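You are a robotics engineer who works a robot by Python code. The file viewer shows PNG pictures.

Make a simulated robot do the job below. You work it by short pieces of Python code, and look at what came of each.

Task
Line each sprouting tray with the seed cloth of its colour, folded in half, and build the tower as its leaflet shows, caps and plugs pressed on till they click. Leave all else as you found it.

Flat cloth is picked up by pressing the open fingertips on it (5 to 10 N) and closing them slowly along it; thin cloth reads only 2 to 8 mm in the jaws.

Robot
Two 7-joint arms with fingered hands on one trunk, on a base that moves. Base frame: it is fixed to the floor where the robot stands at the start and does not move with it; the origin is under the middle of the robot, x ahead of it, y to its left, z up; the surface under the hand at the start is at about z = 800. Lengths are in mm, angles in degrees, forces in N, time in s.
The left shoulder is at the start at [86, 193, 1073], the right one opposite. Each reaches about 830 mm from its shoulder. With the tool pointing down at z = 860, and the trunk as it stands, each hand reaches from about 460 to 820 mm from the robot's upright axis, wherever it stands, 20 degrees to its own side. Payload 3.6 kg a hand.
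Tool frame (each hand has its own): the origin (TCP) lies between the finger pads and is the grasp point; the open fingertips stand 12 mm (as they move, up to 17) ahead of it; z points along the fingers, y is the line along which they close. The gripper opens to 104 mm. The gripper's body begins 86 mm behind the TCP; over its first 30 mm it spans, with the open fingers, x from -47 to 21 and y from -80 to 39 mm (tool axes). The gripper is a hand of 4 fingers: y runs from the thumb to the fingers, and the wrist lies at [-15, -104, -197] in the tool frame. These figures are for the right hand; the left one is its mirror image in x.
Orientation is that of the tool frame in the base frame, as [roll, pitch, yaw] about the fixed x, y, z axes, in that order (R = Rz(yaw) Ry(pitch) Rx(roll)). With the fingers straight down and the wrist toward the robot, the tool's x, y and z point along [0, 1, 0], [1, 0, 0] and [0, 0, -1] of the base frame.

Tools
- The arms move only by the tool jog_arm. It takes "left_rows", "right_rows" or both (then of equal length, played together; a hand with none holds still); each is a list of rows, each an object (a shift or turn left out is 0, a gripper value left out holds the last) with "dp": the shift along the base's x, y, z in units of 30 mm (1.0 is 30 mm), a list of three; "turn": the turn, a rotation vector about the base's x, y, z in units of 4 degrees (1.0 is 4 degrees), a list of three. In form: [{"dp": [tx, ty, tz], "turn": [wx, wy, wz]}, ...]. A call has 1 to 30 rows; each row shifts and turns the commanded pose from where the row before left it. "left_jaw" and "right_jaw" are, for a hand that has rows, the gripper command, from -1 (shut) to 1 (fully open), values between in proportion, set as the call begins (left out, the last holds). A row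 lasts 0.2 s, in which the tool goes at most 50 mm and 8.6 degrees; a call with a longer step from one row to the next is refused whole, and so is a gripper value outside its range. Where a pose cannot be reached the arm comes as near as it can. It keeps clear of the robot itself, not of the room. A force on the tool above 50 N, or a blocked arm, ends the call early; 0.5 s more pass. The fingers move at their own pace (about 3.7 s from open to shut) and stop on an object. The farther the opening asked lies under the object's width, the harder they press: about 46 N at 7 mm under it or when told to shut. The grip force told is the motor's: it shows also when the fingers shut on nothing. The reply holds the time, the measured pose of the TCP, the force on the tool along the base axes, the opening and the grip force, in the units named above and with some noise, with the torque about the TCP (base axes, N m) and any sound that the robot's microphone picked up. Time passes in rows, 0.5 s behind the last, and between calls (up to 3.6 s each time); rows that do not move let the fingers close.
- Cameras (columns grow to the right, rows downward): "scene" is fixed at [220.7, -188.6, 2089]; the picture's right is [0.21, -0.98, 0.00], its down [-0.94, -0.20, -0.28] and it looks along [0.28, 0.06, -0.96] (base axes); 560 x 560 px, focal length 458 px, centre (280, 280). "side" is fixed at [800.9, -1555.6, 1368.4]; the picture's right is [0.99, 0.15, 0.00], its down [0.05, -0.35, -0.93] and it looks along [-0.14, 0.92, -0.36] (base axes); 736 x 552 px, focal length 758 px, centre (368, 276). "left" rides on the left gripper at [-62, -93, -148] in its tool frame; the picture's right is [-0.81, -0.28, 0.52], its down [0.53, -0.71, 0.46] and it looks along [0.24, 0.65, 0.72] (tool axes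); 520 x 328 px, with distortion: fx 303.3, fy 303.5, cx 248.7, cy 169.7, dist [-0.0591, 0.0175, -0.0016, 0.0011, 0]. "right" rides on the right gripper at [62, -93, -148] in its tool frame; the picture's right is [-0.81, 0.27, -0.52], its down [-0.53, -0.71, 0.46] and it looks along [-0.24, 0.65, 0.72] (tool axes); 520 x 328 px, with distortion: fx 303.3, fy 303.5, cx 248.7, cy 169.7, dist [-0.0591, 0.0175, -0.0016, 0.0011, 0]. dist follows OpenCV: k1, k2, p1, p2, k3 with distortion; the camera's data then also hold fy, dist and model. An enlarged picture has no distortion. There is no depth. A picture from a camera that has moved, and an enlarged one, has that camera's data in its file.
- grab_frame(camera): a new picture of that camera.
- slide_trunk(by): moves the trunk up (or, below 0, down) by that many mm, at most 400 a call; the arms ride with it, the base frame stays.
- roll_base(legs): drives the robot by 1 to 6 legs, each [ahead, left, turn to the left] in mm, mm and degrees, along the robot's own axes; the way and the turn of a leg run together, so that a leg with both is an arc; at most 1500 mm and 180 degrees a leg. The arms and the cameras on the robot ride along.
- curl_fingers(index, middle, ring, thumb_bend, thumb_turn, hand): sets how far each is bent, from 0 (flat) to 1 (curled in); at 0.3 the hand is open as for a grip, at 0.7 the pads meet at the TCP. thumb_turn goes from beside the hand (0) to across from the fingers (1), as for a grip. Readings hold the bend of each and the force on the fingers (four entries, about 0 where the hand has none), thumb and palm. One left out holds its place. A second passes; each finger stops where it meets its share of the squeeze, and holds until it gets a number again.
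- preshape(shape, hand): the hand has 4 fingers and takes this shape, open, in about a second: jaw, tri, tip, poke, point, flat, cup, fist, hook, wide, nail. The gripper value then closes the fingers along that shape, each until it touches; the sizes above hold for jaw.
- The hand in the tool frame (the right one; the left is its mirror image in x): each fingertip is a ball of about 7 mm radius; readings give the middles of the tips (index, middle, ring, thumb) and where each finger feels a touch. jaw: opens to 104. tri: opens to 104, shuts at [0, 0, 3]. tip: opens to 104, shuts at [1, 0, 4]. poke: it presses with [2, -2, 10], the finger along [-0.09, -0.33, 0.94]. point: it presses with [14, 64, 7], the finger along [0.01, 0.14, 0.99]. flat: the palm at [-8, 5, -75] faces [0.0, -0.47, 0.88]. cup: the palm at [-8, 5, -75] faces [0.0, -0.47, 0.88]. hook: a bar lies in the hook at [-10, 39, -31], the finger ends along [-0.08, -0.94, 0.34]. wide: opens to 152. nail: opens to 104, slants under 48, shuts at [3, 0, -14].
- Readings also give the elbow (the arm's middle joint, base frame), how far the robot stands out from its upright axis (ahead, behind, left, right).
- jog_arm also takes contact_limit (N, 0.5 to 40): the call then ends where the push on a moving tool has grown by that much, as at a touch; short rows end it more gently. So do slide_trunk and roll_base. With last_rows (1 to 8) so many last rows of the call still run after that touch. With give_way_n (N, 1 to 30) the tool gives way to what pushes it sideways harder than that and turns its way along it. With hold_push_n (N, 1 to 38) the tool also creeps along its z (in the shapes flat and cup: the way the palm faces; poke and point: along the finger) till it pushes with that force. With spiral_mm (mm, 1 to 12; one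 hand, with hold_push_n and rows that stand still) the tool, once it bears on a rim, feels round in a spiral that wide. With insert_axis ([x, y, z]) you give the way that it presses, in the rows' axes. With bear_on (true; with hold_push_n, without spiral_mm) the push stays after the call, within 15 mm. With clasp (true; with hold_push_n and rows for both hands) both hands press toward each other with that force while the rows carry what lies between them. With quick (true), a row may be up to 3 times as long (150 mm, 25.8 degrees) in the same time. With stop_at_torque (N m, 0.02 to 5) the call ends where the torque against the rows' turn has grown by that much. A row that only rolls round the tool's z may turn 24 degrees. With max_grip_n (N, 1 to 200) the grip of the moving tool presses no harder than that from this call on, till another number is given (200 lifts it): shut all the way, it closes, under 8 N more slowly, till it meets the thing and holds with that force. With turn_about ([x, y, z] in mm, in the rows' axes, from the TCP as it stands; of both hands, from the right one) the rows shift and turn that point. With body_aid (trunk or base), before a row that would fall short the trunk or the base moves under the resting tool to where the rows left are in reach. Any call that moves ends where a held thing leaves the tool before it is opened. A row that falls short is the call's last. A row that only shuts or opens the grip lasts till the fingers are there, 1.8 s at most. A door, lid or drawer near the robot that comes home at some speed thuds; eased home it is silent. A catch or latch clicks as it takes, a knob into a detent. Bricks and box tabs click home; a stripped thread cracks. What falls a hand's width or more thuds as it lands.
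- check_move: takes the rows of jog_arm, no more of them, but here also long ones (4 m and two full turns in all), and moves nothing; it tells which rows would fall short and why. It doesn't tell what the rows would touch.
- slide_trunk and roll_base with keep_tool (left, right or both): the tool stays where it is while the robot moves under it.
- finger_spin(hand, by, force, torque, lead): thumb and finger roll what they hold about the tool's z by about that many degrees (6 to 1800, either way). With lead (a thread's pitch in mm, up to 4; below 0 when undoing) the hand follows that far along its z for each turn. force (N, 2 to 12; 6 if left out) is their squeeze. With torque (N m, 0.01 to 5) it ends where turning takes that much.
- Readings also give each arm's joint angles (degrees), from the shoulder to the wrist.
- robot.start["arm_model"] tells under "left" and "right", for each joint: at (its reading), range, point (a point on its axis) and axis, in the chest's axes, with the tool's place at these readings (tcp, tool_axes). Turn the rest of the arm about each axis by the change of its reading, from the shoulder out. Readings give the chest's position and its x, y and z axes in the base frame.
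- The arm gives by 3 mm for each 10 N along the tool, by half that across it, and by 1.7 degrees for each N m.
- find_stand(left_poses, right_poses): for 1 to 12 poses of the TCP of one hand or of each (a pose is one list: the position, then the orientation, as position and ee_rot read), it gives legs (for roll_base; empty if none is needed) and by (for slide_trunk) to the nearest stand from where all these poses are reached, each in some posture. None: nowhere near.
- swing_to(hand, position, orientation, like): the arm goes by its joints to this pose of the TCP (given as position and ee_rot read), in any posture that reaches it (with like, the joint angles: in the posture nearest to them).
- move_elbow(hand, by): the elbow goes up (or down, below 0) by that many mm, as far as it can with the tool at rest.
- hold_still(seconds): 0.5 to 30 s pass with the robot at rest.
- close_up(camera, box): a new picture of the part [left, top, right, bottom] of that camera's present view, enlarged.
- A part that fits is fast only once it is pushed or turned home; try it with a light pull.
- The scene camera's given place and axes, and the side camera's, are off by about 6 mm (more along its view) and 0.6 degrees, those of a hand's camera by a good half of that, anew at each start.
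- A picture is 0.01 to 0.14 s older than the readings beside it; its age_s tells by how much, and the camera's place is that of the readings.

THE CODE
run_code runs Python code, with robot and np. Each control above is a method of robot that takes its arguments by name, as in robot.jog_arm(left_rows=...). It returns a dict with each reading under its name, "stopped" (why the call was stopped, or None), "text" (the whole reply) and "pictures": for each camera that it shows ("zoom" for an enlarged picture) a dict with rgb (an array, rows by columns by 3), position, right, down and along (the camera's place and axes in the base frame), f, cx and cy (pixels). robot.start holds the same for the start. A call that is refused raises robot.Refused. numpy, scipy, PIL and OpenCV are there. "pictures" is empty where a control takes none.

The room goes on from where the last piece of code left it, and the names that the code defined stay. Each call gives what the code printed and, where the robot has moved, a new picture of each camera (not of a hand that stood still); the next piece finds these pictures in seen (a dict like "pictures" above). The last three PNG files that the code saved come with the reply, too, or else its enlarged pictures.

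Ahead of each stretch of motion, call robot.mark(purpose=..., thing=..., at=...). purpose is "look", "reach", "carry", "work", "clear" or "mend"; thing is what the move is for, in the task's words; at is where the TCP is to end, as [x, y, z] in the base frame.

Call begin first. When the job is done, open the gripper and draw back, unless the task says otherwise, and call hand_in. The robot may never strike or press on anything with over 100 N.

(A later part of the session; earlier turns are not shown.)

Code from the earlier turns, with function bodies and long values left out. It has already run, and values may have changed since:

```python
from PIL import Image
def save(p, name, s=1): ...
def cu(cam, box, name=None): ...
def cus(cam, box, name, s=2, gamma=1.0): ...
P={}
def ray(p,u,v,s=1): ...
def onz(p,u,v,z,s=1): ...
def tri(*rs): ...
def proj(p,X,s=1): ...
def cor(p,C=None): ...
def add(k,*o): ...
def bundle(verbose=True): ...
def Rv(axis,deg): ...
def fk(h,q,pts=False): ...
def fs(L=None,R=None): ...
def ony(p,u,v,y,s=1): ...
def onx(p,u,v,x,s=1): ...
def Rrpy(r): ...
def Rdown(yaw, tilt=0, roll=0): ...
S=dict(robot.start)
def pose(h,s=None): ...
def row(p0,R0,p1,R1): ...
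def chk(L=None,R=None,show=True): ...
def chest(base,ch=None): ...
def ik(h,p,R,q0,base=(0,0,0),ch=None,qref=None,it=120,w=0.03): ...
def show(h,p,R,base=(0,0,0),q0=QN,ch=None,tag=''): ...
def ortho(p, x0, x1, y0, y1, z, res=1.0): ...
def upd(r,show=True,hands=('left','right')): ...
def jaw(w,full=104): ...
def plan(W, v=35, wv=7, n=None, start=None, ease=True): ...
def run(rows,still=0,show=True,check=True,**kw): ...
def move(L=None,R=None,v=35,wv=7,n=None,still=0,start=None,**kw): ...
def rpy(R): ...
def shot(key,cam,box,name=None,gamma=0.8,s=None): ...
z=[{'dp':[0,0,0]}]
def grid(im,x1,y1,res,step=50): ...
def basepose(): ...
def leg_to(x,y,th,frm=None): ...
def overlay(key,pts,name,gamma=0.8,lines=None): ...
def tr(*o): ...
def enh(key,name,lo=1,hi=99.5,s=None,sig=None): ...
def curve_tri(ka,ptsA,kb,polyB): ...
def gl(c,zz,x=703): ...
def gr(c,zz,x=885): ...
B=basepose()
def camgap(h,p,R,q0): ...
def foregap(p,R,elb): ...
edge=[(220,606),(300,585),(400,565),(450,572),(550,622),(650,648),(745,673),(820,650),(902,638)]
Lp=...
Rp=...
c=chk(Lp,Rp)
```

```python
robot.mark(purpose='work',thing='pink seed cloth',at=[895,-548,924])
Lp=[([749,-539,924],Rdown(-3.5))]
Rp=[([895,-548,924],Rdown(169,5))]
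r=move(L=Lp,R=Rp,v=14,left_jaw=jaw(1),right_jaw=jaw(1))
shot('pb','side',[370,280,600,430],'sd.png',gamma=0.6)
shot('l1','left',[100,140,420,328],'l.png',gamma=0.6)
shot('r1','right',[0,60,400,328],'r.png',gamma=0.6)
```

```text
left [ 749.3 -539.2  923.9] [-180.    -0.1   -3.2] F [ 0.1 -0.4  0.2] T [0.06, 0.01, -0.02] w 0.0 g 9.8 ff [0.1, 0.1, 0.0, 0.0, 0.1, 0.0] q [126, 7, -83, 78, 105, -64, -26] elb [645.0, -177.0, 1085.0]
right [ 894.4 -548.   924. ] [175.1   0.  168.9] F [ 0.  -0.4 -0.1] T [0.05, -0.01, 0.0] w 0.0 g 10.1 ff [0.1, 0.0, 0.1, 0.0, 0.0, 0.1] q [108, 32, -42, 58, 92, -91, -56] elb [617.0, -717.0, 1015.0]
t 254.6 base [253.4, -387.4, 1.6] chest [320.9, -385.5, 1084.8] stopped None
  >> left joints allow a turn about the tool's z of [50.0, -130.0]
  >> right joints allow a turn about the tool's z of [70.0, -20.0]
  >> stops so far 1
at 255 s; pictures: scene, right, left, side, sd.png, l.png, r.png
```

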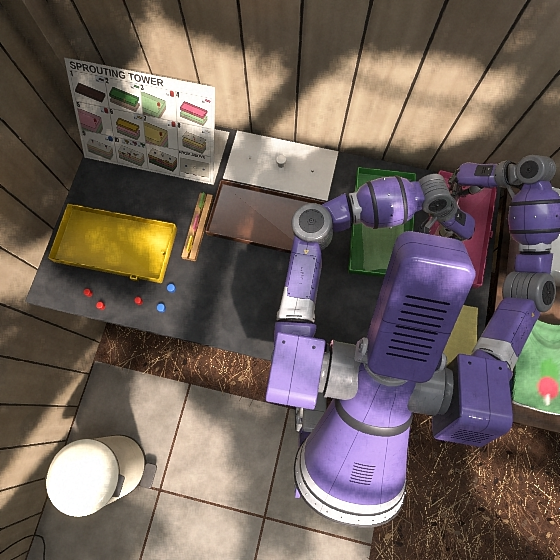

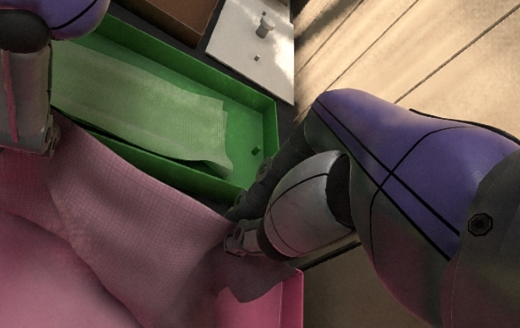

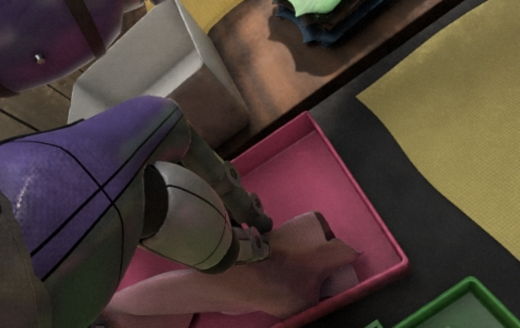

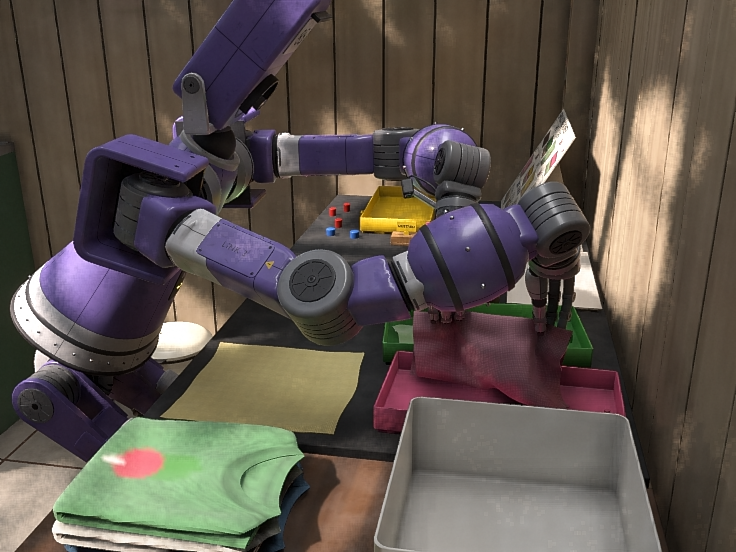

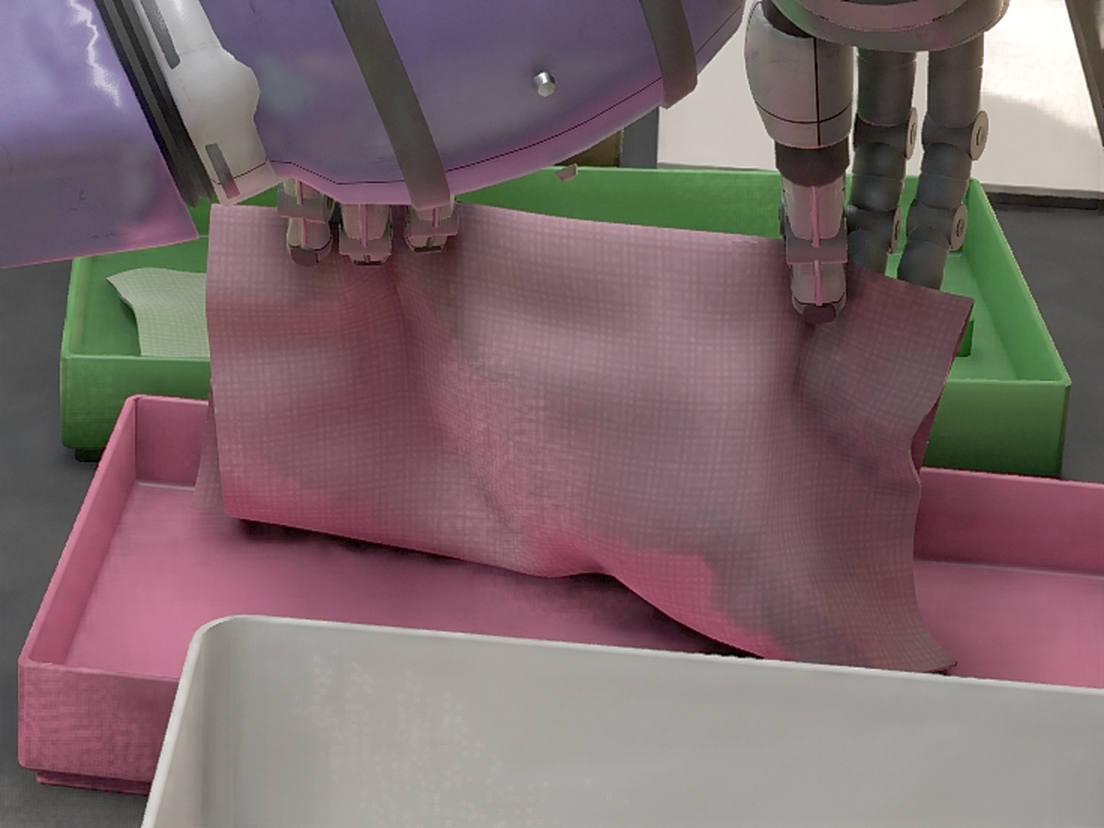

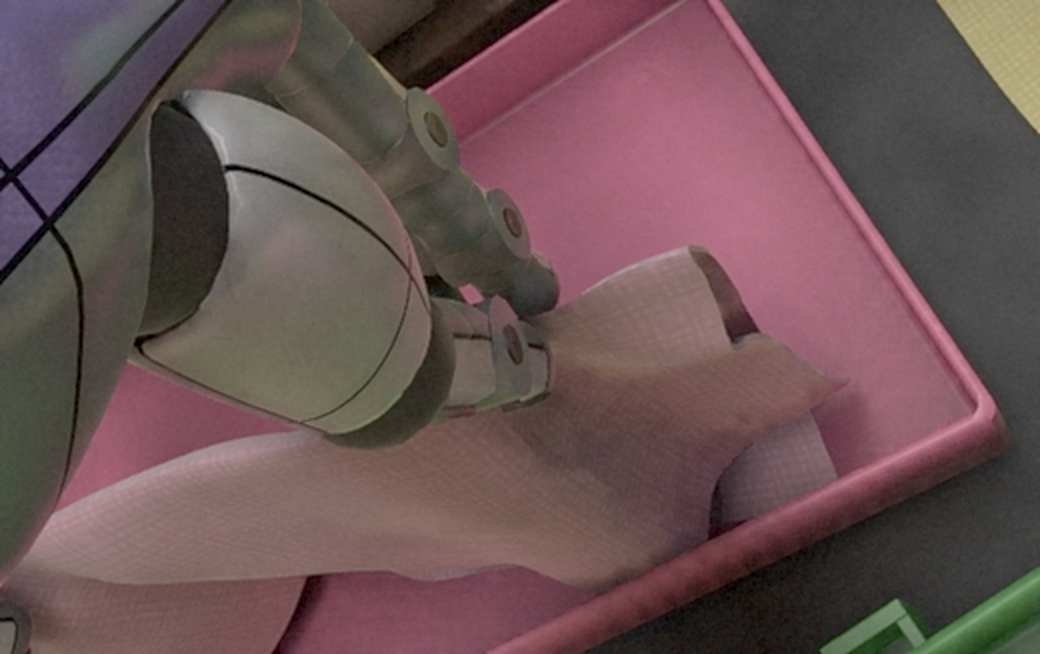

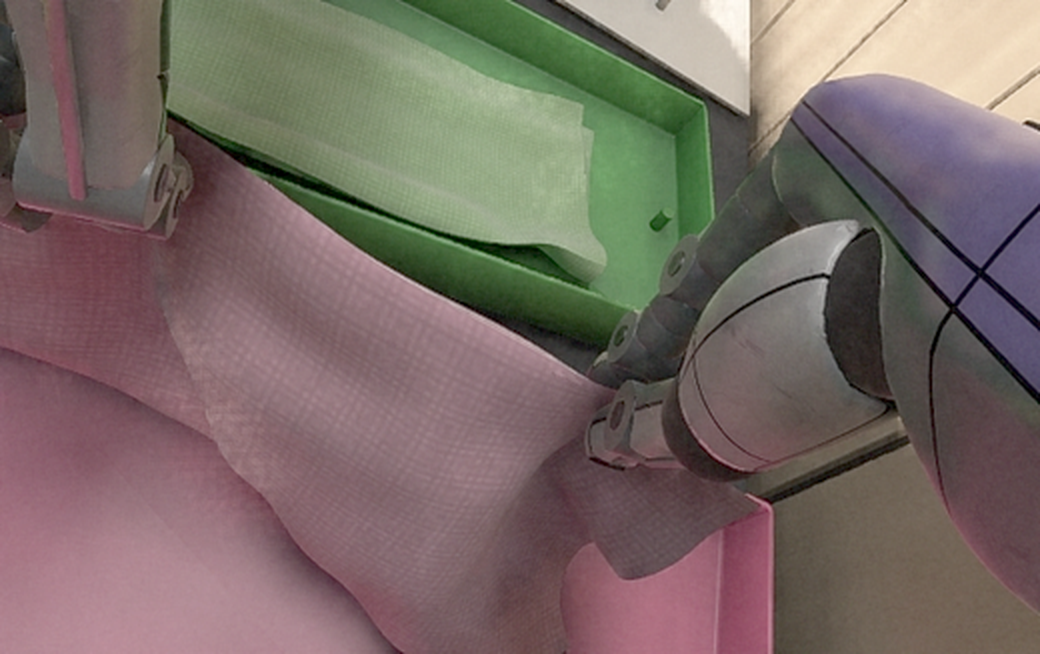

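```python
r=move(L=[([750,-535,928],Rdown(-2)),([750,-530,928],Rdown(-1))],R=[([893,-535,952],Rdown(171,6)),([893,-516,952],Rdown(173,10))],v=12,left_jaw=jaw(1),right_jaw=jaw(1))
shot('pb','side',[370,280,600,430],'sd.png',gamma=0.6)
shot('l1','left',[100,140,420,328],'l.png',gamma=0.6)
shot('r1','right',[0,60,400,328],'r.png',gamma=0.6)
```

```text
left [ 749.9 -530.1  928.1] [180.   -0.1  -1.3] F [ 0.2 -0.3  0.1] T [0.06, 0.02, -0.02] w 0.0 g 10.1 ff [0.0, 0.0, 0.0, 0.1, 0.0, 0.0] q [127, 9, -84, 80, 106, -62, -23] elb [644.0, -166.0, 1091.0]
right [ 892.9 -515.8  952.2] [169.8   0.3 172.9] F [ 0.  -0.6 -0.3] T [0.11, -0.01, 0.0] w 0.0 g 10.1 ff [0.0, 0.0, 0.0, 0.0, 0.0, 0.0] q [109, 28, -40, 57, 95, -92, -57] elb [625.0, -702.0, 1021.0]
t 256.5 base [253.4, -387.4, 1.6] chest [321.0, -385.6, 1084.8] stopped None
  >> left joints allow a turn about the tool's z of [60.0, -130.0]
  >> right joints allow a turn about the tool's z of [70.0, -20.0]
  >> stops so far 1
at 257 s; pictures: scene, right, left, side, sd.png, l.png, r.png
```

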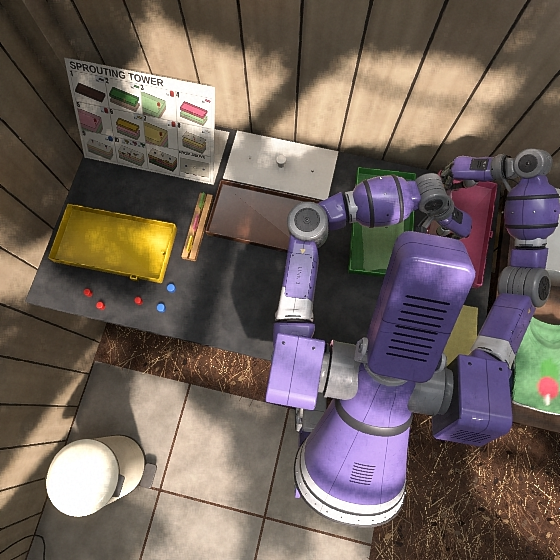

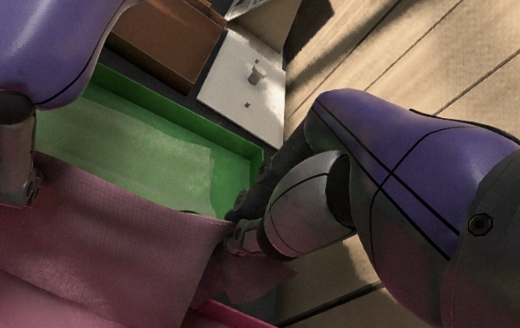

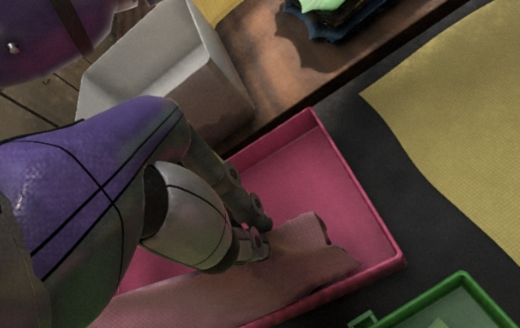

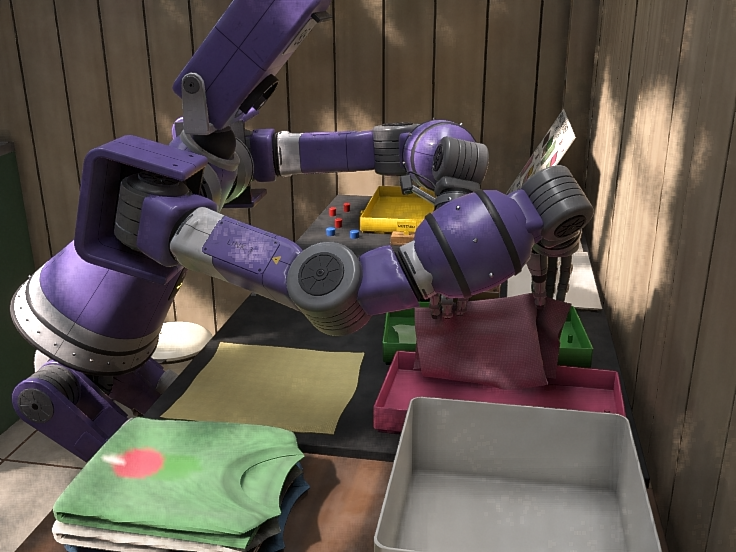

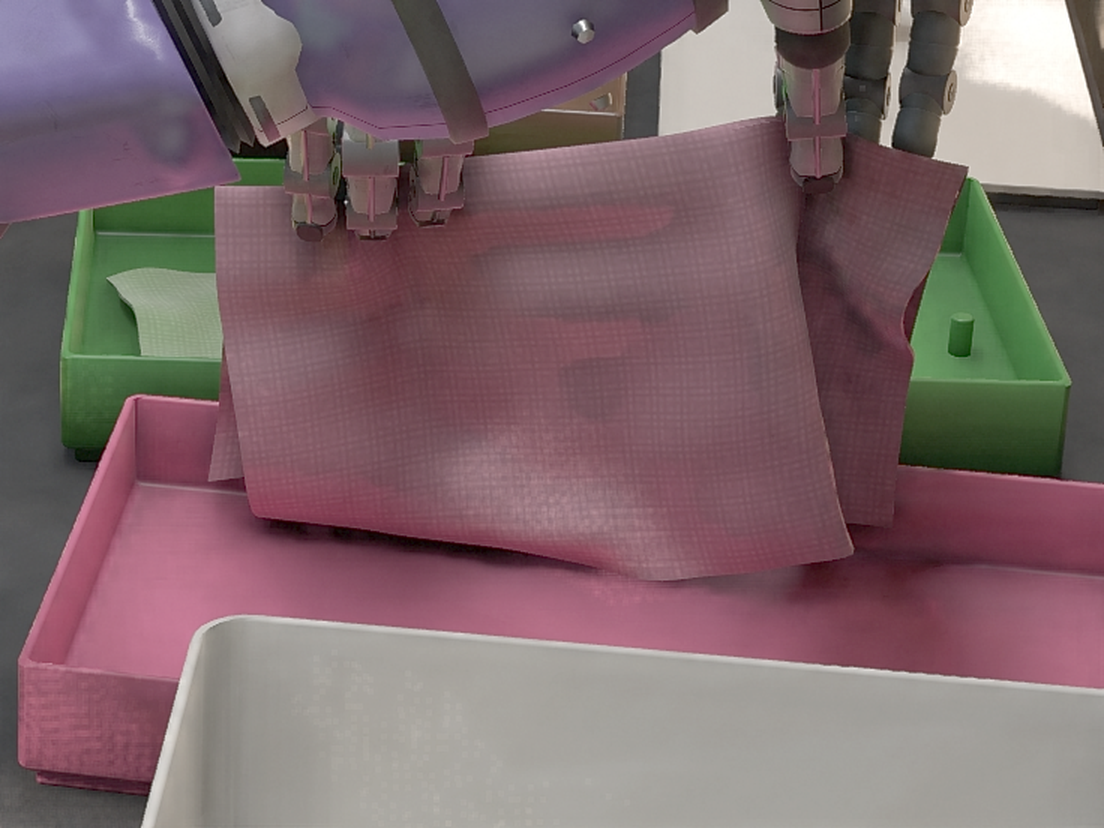

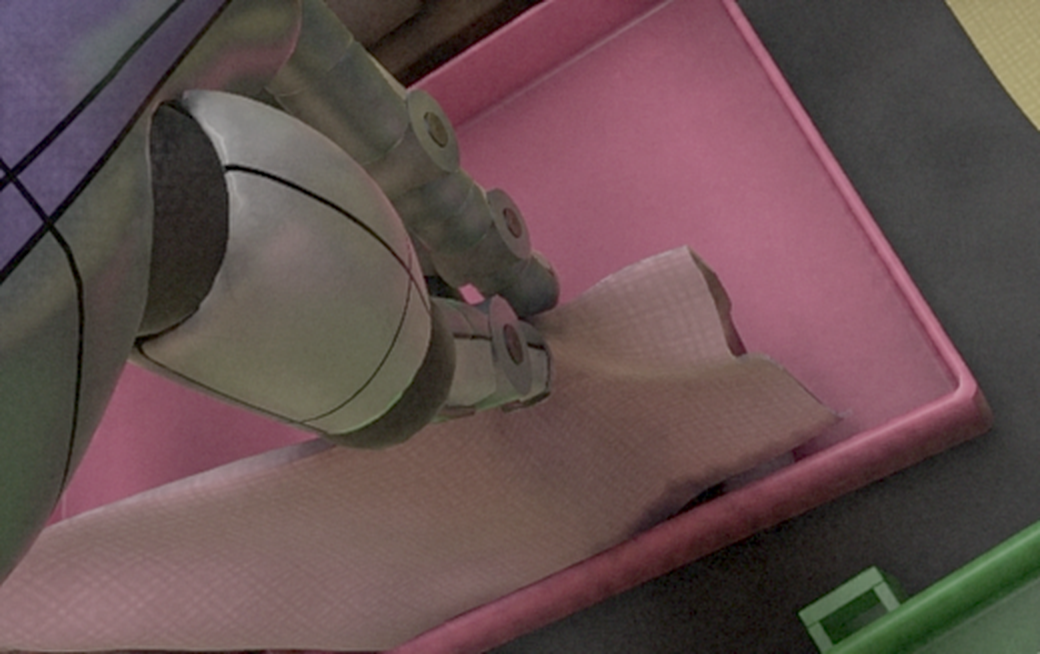

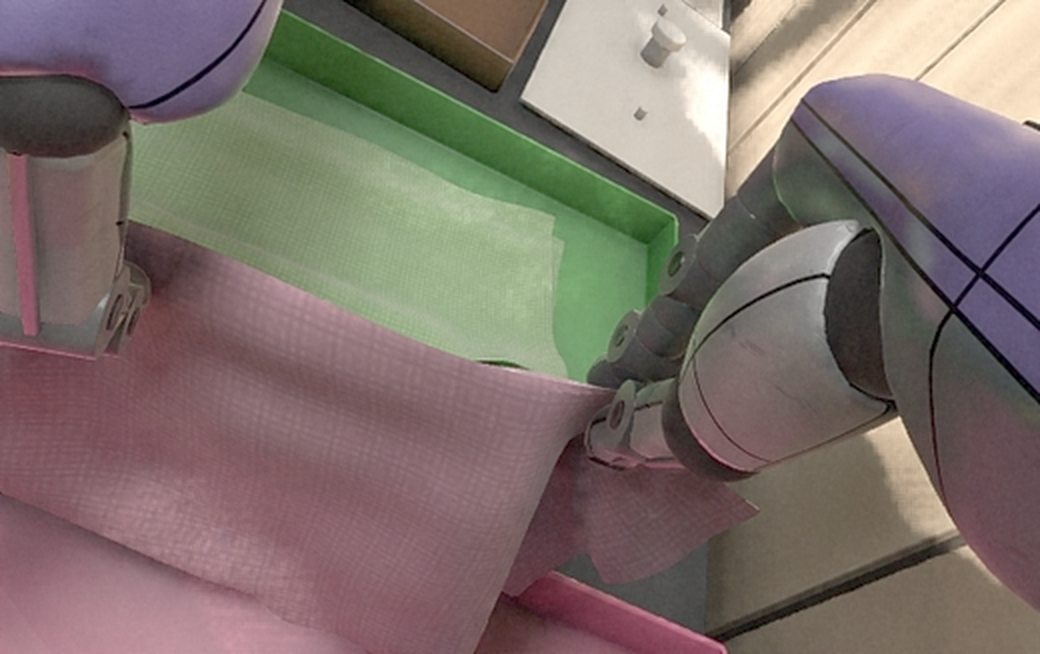

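```python
robot.mark(purpose='carry',thing='pink seed cloth',at=[896,-626,829])
r=move(L=[([749,-531,926],Rdown(-2.5)),([748,-540,915],Rdown(-3.5)),([747,-560,896],Rdown(-3.5))],R=[([896,-532,930],Rdown(172,9)),([896,-547,915],Rdown(171,8)),([895,-569,896],Rdown(170,8))],v=10,left_jaw=jaw(1),right_jaw=jaw(1))
shot('pb','side',[370,280,600,430],'sd.png',gamma=0.6)
shot('l1','left',[100,140,420,328],'l.png',gamma=0.6)
shot('r1','right',[0,60,400,328],'r.png',gamma=0.6)
```

```text
left [ 747.1 -559.5  896.1] [-180.     0.    -3.4] F [ 0.6 -0.4  0. ] T [0.04, 0.06, -0.05] w 0.0 g 10.0 ff [0.0, 0.0, 0.0, 0.0, 0.1, 0.0] q [123, 3, -85, 76, 104, -61, -26] elb [646.0, -195.0, 1072.0]
right [ 895.7 -569.7  895.5] [171.9  -0.4 170.1] F [-0.1 -0.4  0. ] T [0.05, 0.0, 0.0] w 0.0 g 9.4 ff [0.1, 0.0, 0.1, 0.0, 0.0, 0.0] q [104, 32, -39, 54, 93, -91, -63] elb [611.0, -722.0, 1000.0]
t 259.4 base [253.4, -387.4, 1.6] chest [321.0, -385.6, 1084.8] stopped None
  >> left joints allow a turn about the tool's z of [50.0, -120.0]
  >> right joints allow a turn about the tool's z of [80.0, -20.0]
  >> stops so far 1
at 259 s; pictures: scene, right, left, side, sd.png, l.png, r.png
```

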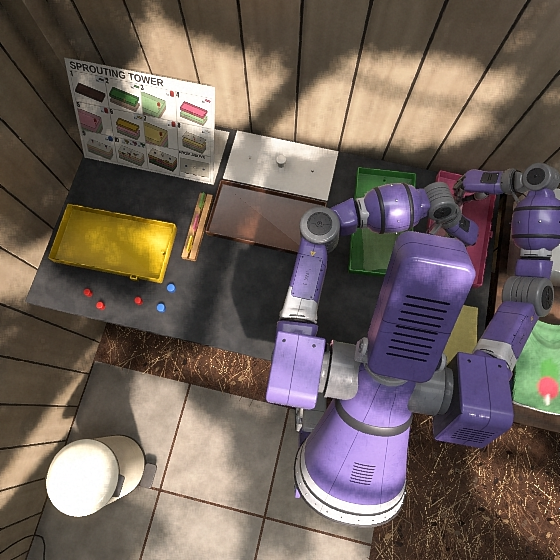

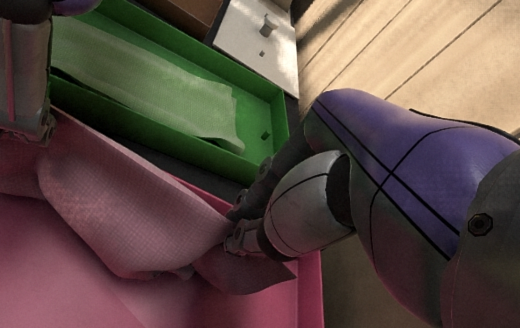

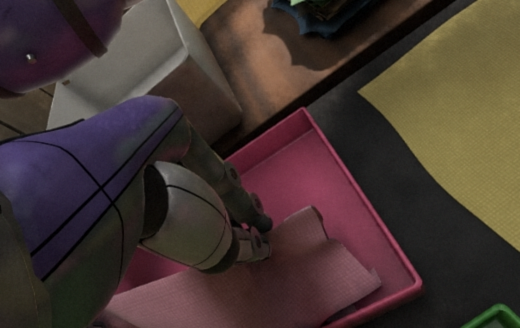

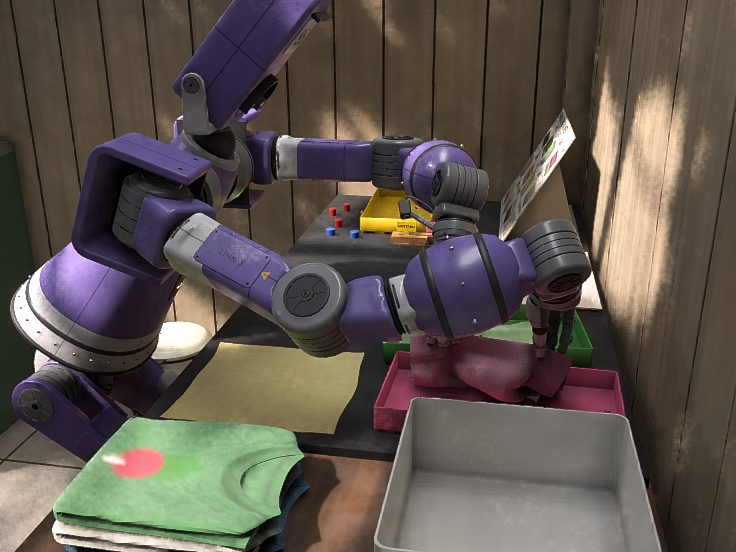

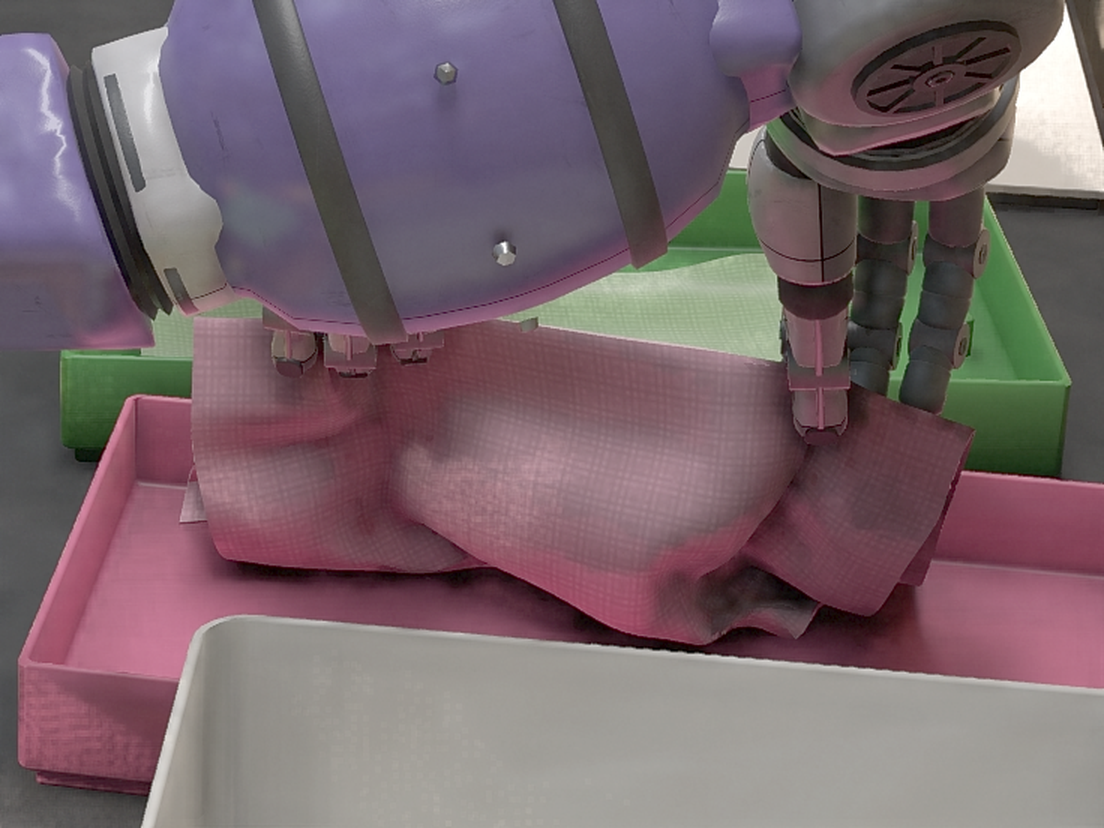

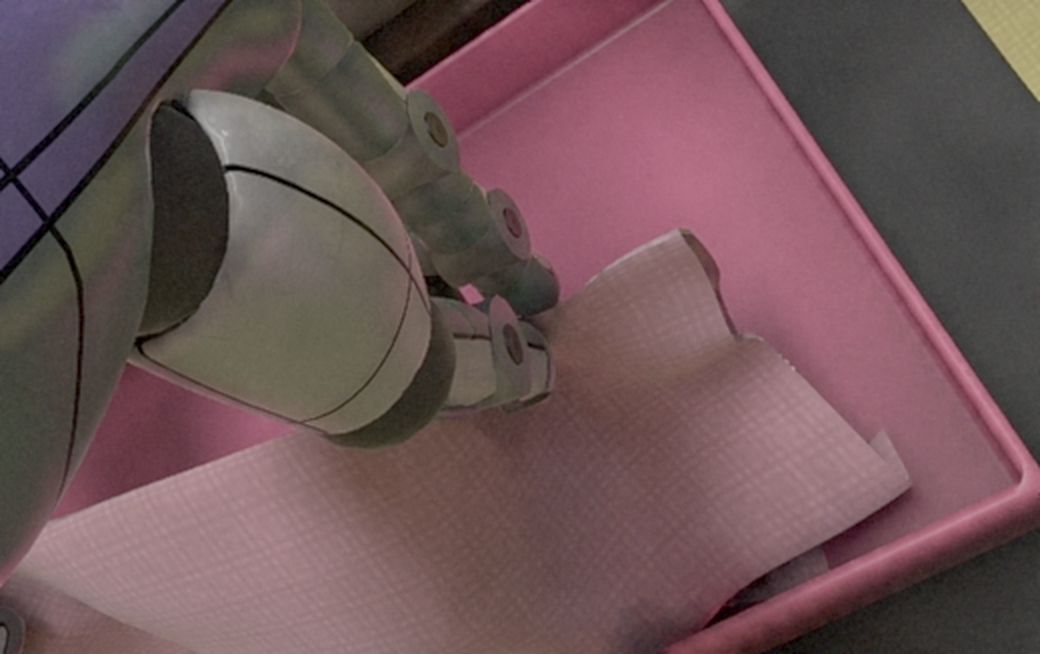

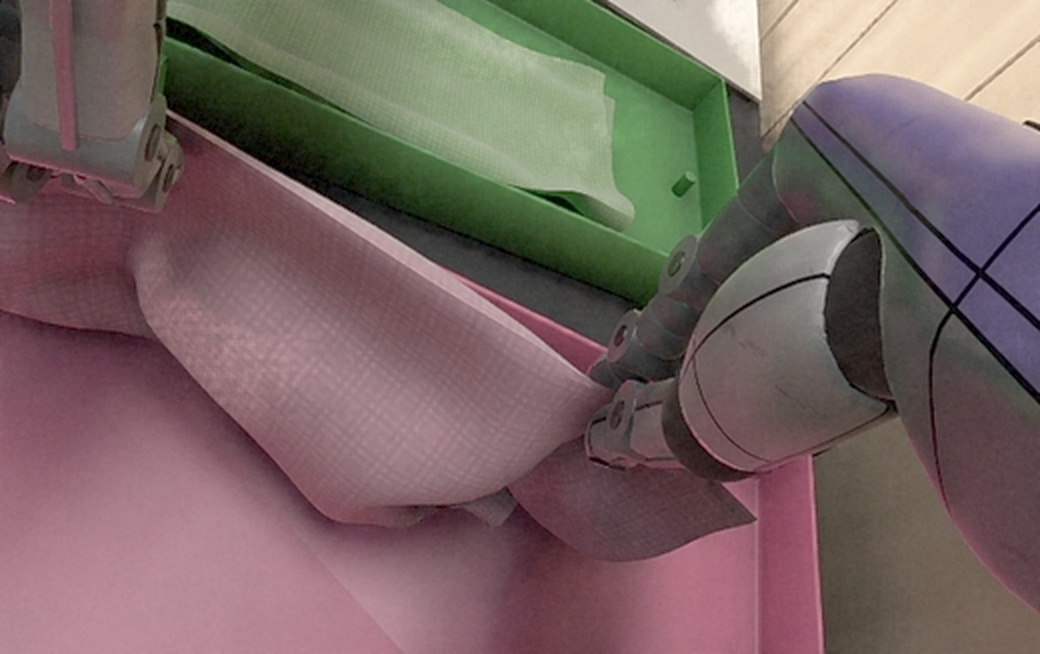

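```python
robot.mark(purpose='mend',thing='pink seed cloth',at=[893,-650,838])
Lp=[([748,-540,960],Rdown(-2)),([749,-515,986],Rdown(0)),([750,-484,978],Rdown(4)),([750,-486,948],Rdown(4)),([750,-540,905],Rdown(-2)),([749,-595,875],Rdown(-3.5,-3)),([748,-641,848],Rdown(-3.5,-5))]
Rp=[([894,-546,960],Rdown(170,6)),([894,-508,987],Rdown(172,6)),([894,-459,980],Rdown(176,8)),([894,-461,948],Rdown(176,8)),([896,-540,903],Rdown(171,10)),([895,-602,873],Rdown(166,8)),([894,-650,847],Rdown(163,5))]
c=chk(Lp,Rp)
q=np.array(S['right_joint angles'])
for (p,R),(pl,_) in zip(Rp,Lp):
    s=ik('right',p,R,q,B,None,qref=q); q=s['q']; print(p,s['q'].round(),s['elbow'].round(),foregap(p,R,s['elbow']),camgap('right',p,R,q),np.linalg.norm(np.array(p)-pl).round())
if 'every row' in c['text']:
    r=move(L=Lp,R=Rp,v=18,left_jaw=jaw(1),right_jaw=jaw(1))
    shot('pb','side',[370,280,600,430],'sd.png',gamma=0.6)
    shot('l1','left',[100,140,420,328],'l.png',gamma=0.6)
    shot('r1','right',[0,60,400,328],'r.png',gamma=0.6)
```

```text
every row is in reach
left fingertips at the last pose, as now bent (base frame): [[740.0, -643.0, 843.0], [758.0, -643.0, 843.0], [776.0, -642.0, 847.0], [749.0, -632.0, 844.0]]
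right fingertips at the last pose, as now bent (base frame): [[889.0, -644.0, 844.0], [905.0, -651.0, 843.0], [921.0, -658.0, 848.0], [891.0, -658.0, 842.0]]
[894, -546, 960] [115.  34. -53.  57. 102. -89. -56.] [ 620. -726. 1048.] 132 (77, 50) 146.0
[894, -508, 987] [120.  30. -56.  55. 104. -89. -53.] [ 631. -705. 1068.] 161 (77, 50) 145.0
[894, -459, 980] [119.  25. -55.  54. 104. -88. -55.] [ 642. -677. 1062.] 168 (76, 51) 146.0
[894, -461, 948] [115.  26. -55.  56. 103. -86. -56.] [ 639. -683. 1043.] 145 (75, 53) 146.0
[896, -540, 903] [107.  35. -51.  58. 104. -84. -61.] [ 612. -729. 1013.] 84 (75, 53) 146.0
[895, -602, 873] [104.  40. -50.  57. 103. -83. -64.] [ 594. -755. 1003.] 64 (75, 54) 146.0
[894, -650, 847] [103.  42. -50.  53. 101. -83. -68.] [ 585. -765. 1000.] 52 (75, 53) 146.0
left [ 747.  -641.8  847.9] [-175.2    0.    -3.4] F [ 0.2 -0.4  0.3] T [0.06, 0.03, -0.02] w 0.0 g 10.0 ff [0.0, 0.0, 0.0, 0.1, 0.0, 0.0] q [120, -17, -88, 51, 102, -61, -31] elb [625.0, -303.0, 1057.0]
right [ 893.5 -650.2  847.5] [175.    0.2 162.7] F [-0.1 -0.5  0.1] T [0.04, -0.03, 0.0] w 0.0 g 9.8 ff [0.1, 0.1, 0.0, 0.1, 0.0, 0.0] q [99, 39, -38, 52, 92, -88, -68] elb [586.0, -754.0, 987.0]
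t 265.5 base [253.4, -387.4, 1.6] chest [320.7, -385.5, 1085.8] stopped None
  >> left joints allow a turn about the tool's z of [10.0, -60.0]
  >> right joints allow a turn about the tool's z of [60.0, -20.0]
  >> stops so far 1
at 265 s; pictures: scene, right, left, side, sd.png, l.png, r.png
```

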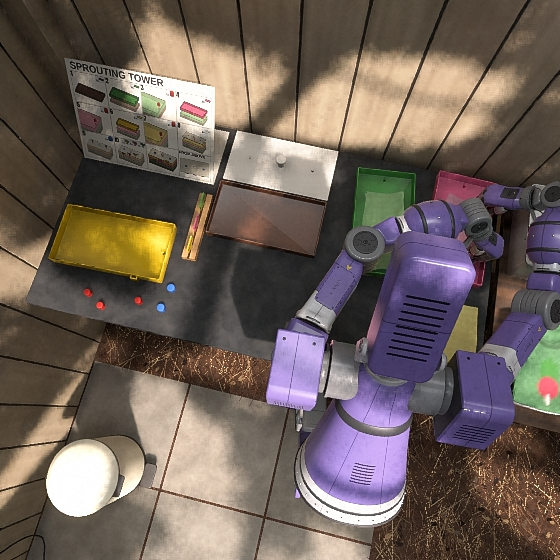

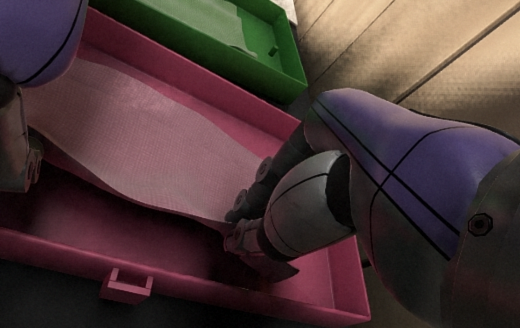

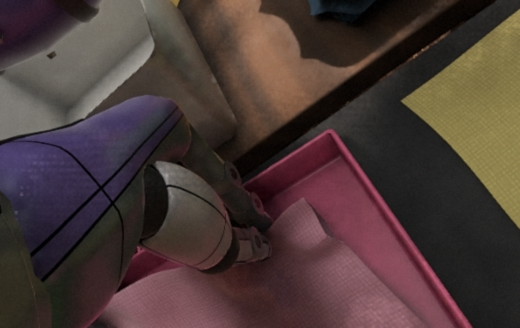

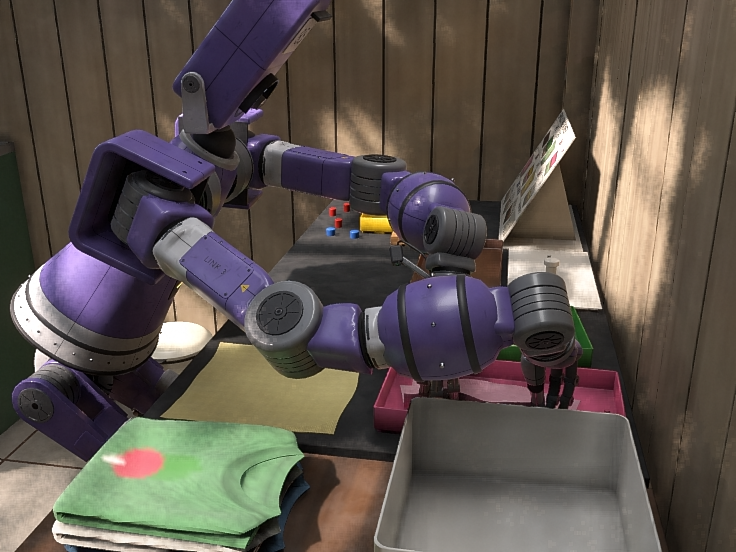

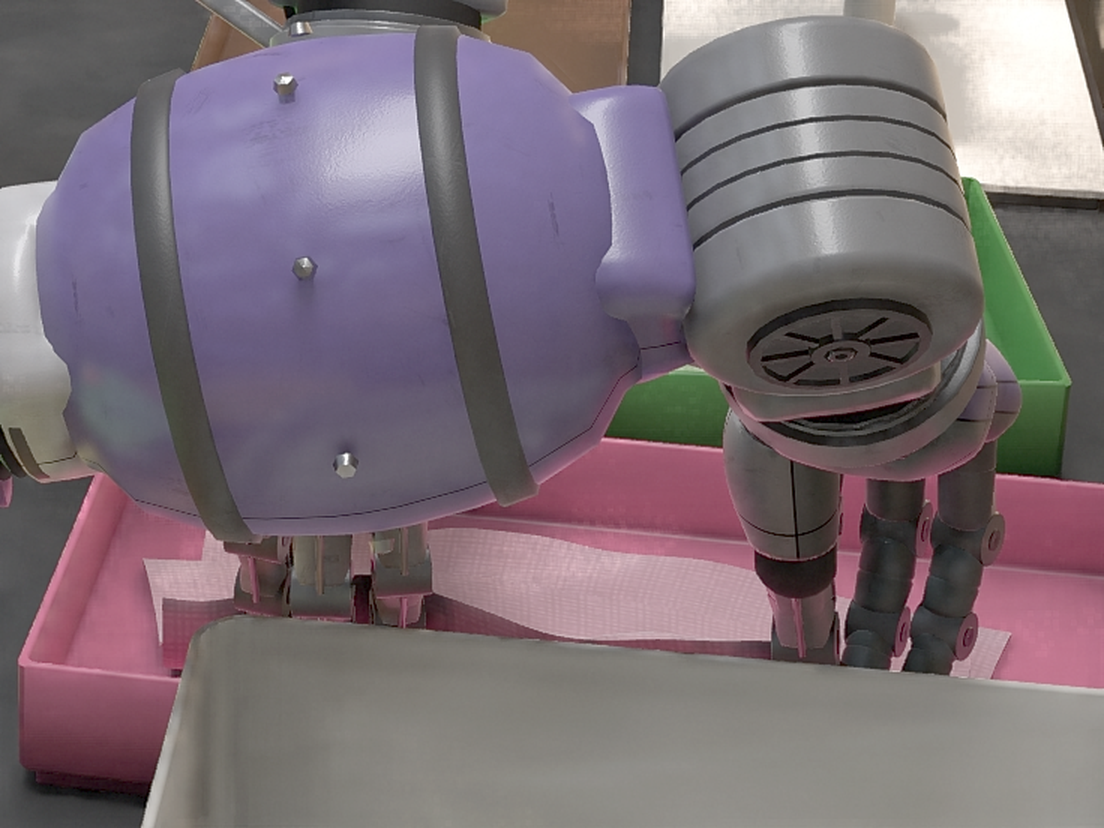

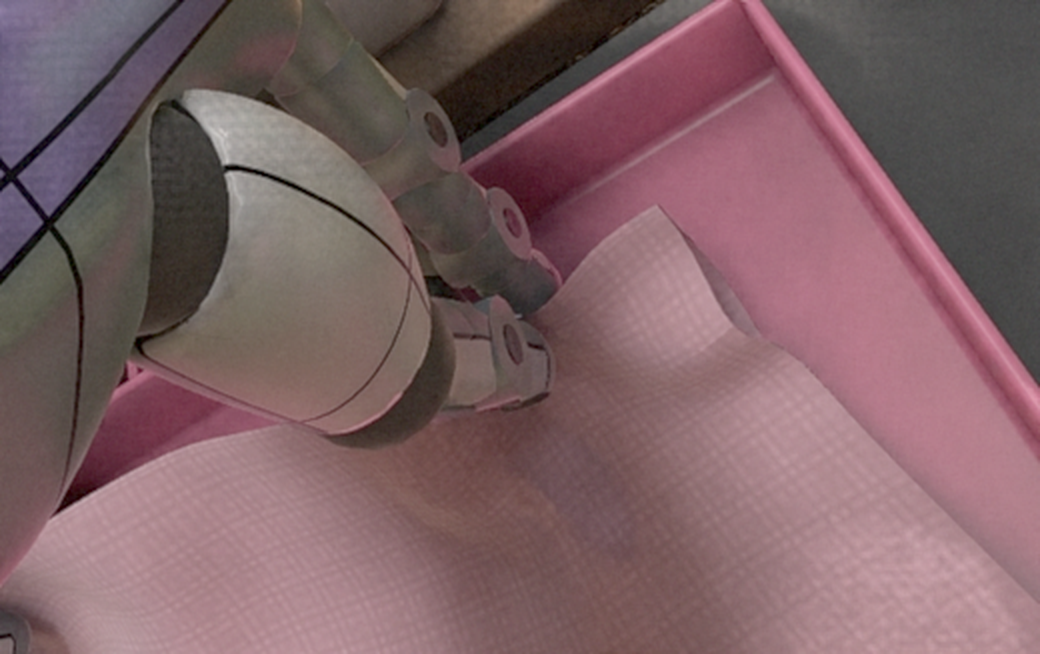

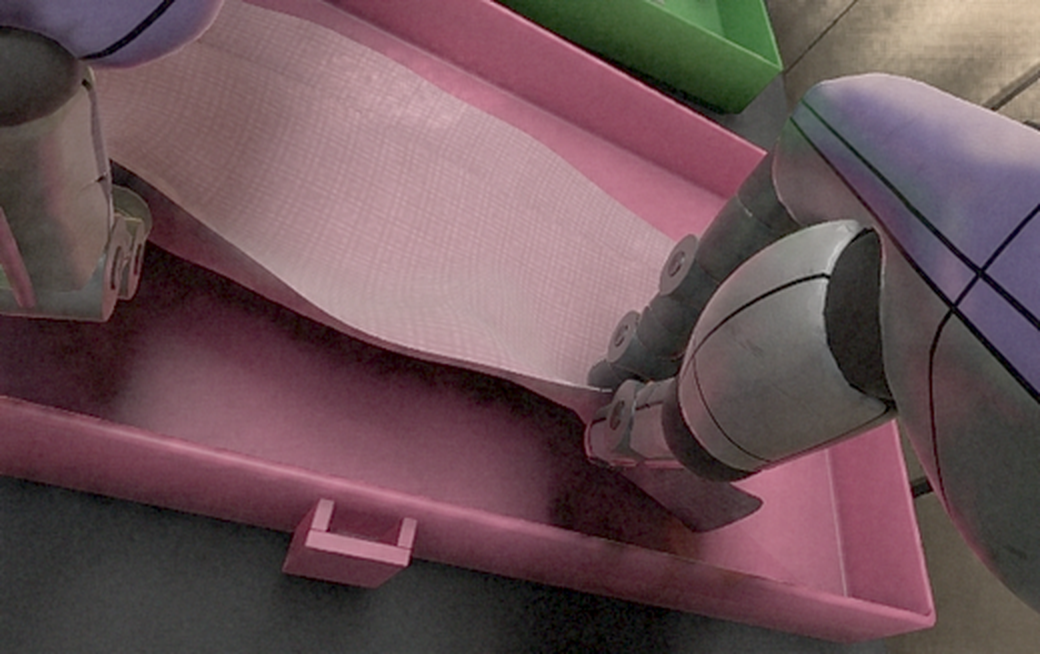

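```python
r=move(L=[([747,-639,835],Rdown(-3.5,-6))],R=[([894,-647,834],Rdown(163,6))],n=3,show=False,left_jaw=jaw(1),right_jaw=jaw(1))
robot.mark(purpose='clear',thing='pink seed cloth',at=[890,-620,900])
r=robot.jog_arm(left_rows=z*2,right_rows=z*2,left_jaw=jaw(16),right_jaw=jaw(16)); upd(r,False)
r=move(L=[([747,-638,868],Rdown(-3.5,-3)),([742,-590,900],Rdown(-3.5,0))],R=[([893,-646,868],Rdown(163,4)),([893,-600,900],Rdown(166,0))],v=20,left_jaw=jaw(16),right_jaw=jaw(16))
shot('lf','left',[0,0,520,328]); shot('rf','right',[0,0,520,328]); shot('s1','scene',[420,160,510,290])
ims=[]
for k in ['lf','rf','s1']:
    im=ortho(P[k],665,1015,-700,-490,813,0.6).astype(np.float32); im=(np.clip(im/np.percentile(im,99),0,1)**0.8*255).astype(np.uint8)
    ims.append(grid(im,1015,-490,0.6,50))
Image.fromarray(np.hstack(ims)).save('o.png')
shot('pb','side',[380,350,600,420],'sd.png',gamma=0.6)
shot('r1','right',[0,60,400,328],'r.png',gamma=0.6)
```

```text
left [ 742.1 -589.   900. ] [-179.7   -0.2   -3.7] F [-0.2 -0.2  0.1] T [0.03, -0.03, 0.01] w 16.0 g 0.0 ff [0.0, 0.0, 0.1, 0.0, 0.0, 0.1] q [124, -2, -85, 71, 103, -61, -26] elb [644.0, -224.0, 1075.0]
right [ 893.4 -598.6  899.8] [179.6  -0.1 166.1] F [-0.1 -0.4  0.1] T [0.05, -0.02, -0.01] w 16.2 g 0.0 ff [0.0, 0.1, 0.0, 0.0, 0.0, 0.0] q [106, 35, -43, 57, 90, -92, -58] elb [607.0, -734.0, 1012.0]
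t 269.6 base [253.4, -387.4, 1.6] chest [321.0, -385.5, 1084.4] stopped None
  >> left joints allow a turn about the tool's z of [40.0, -110.0]
  >> right joints allow a turn about the tool's z of [60.0, -20.0]
  >> stops so far 1
at 270 s; pictures: scene, right, left, side, o.png, sd.png, r.png
```

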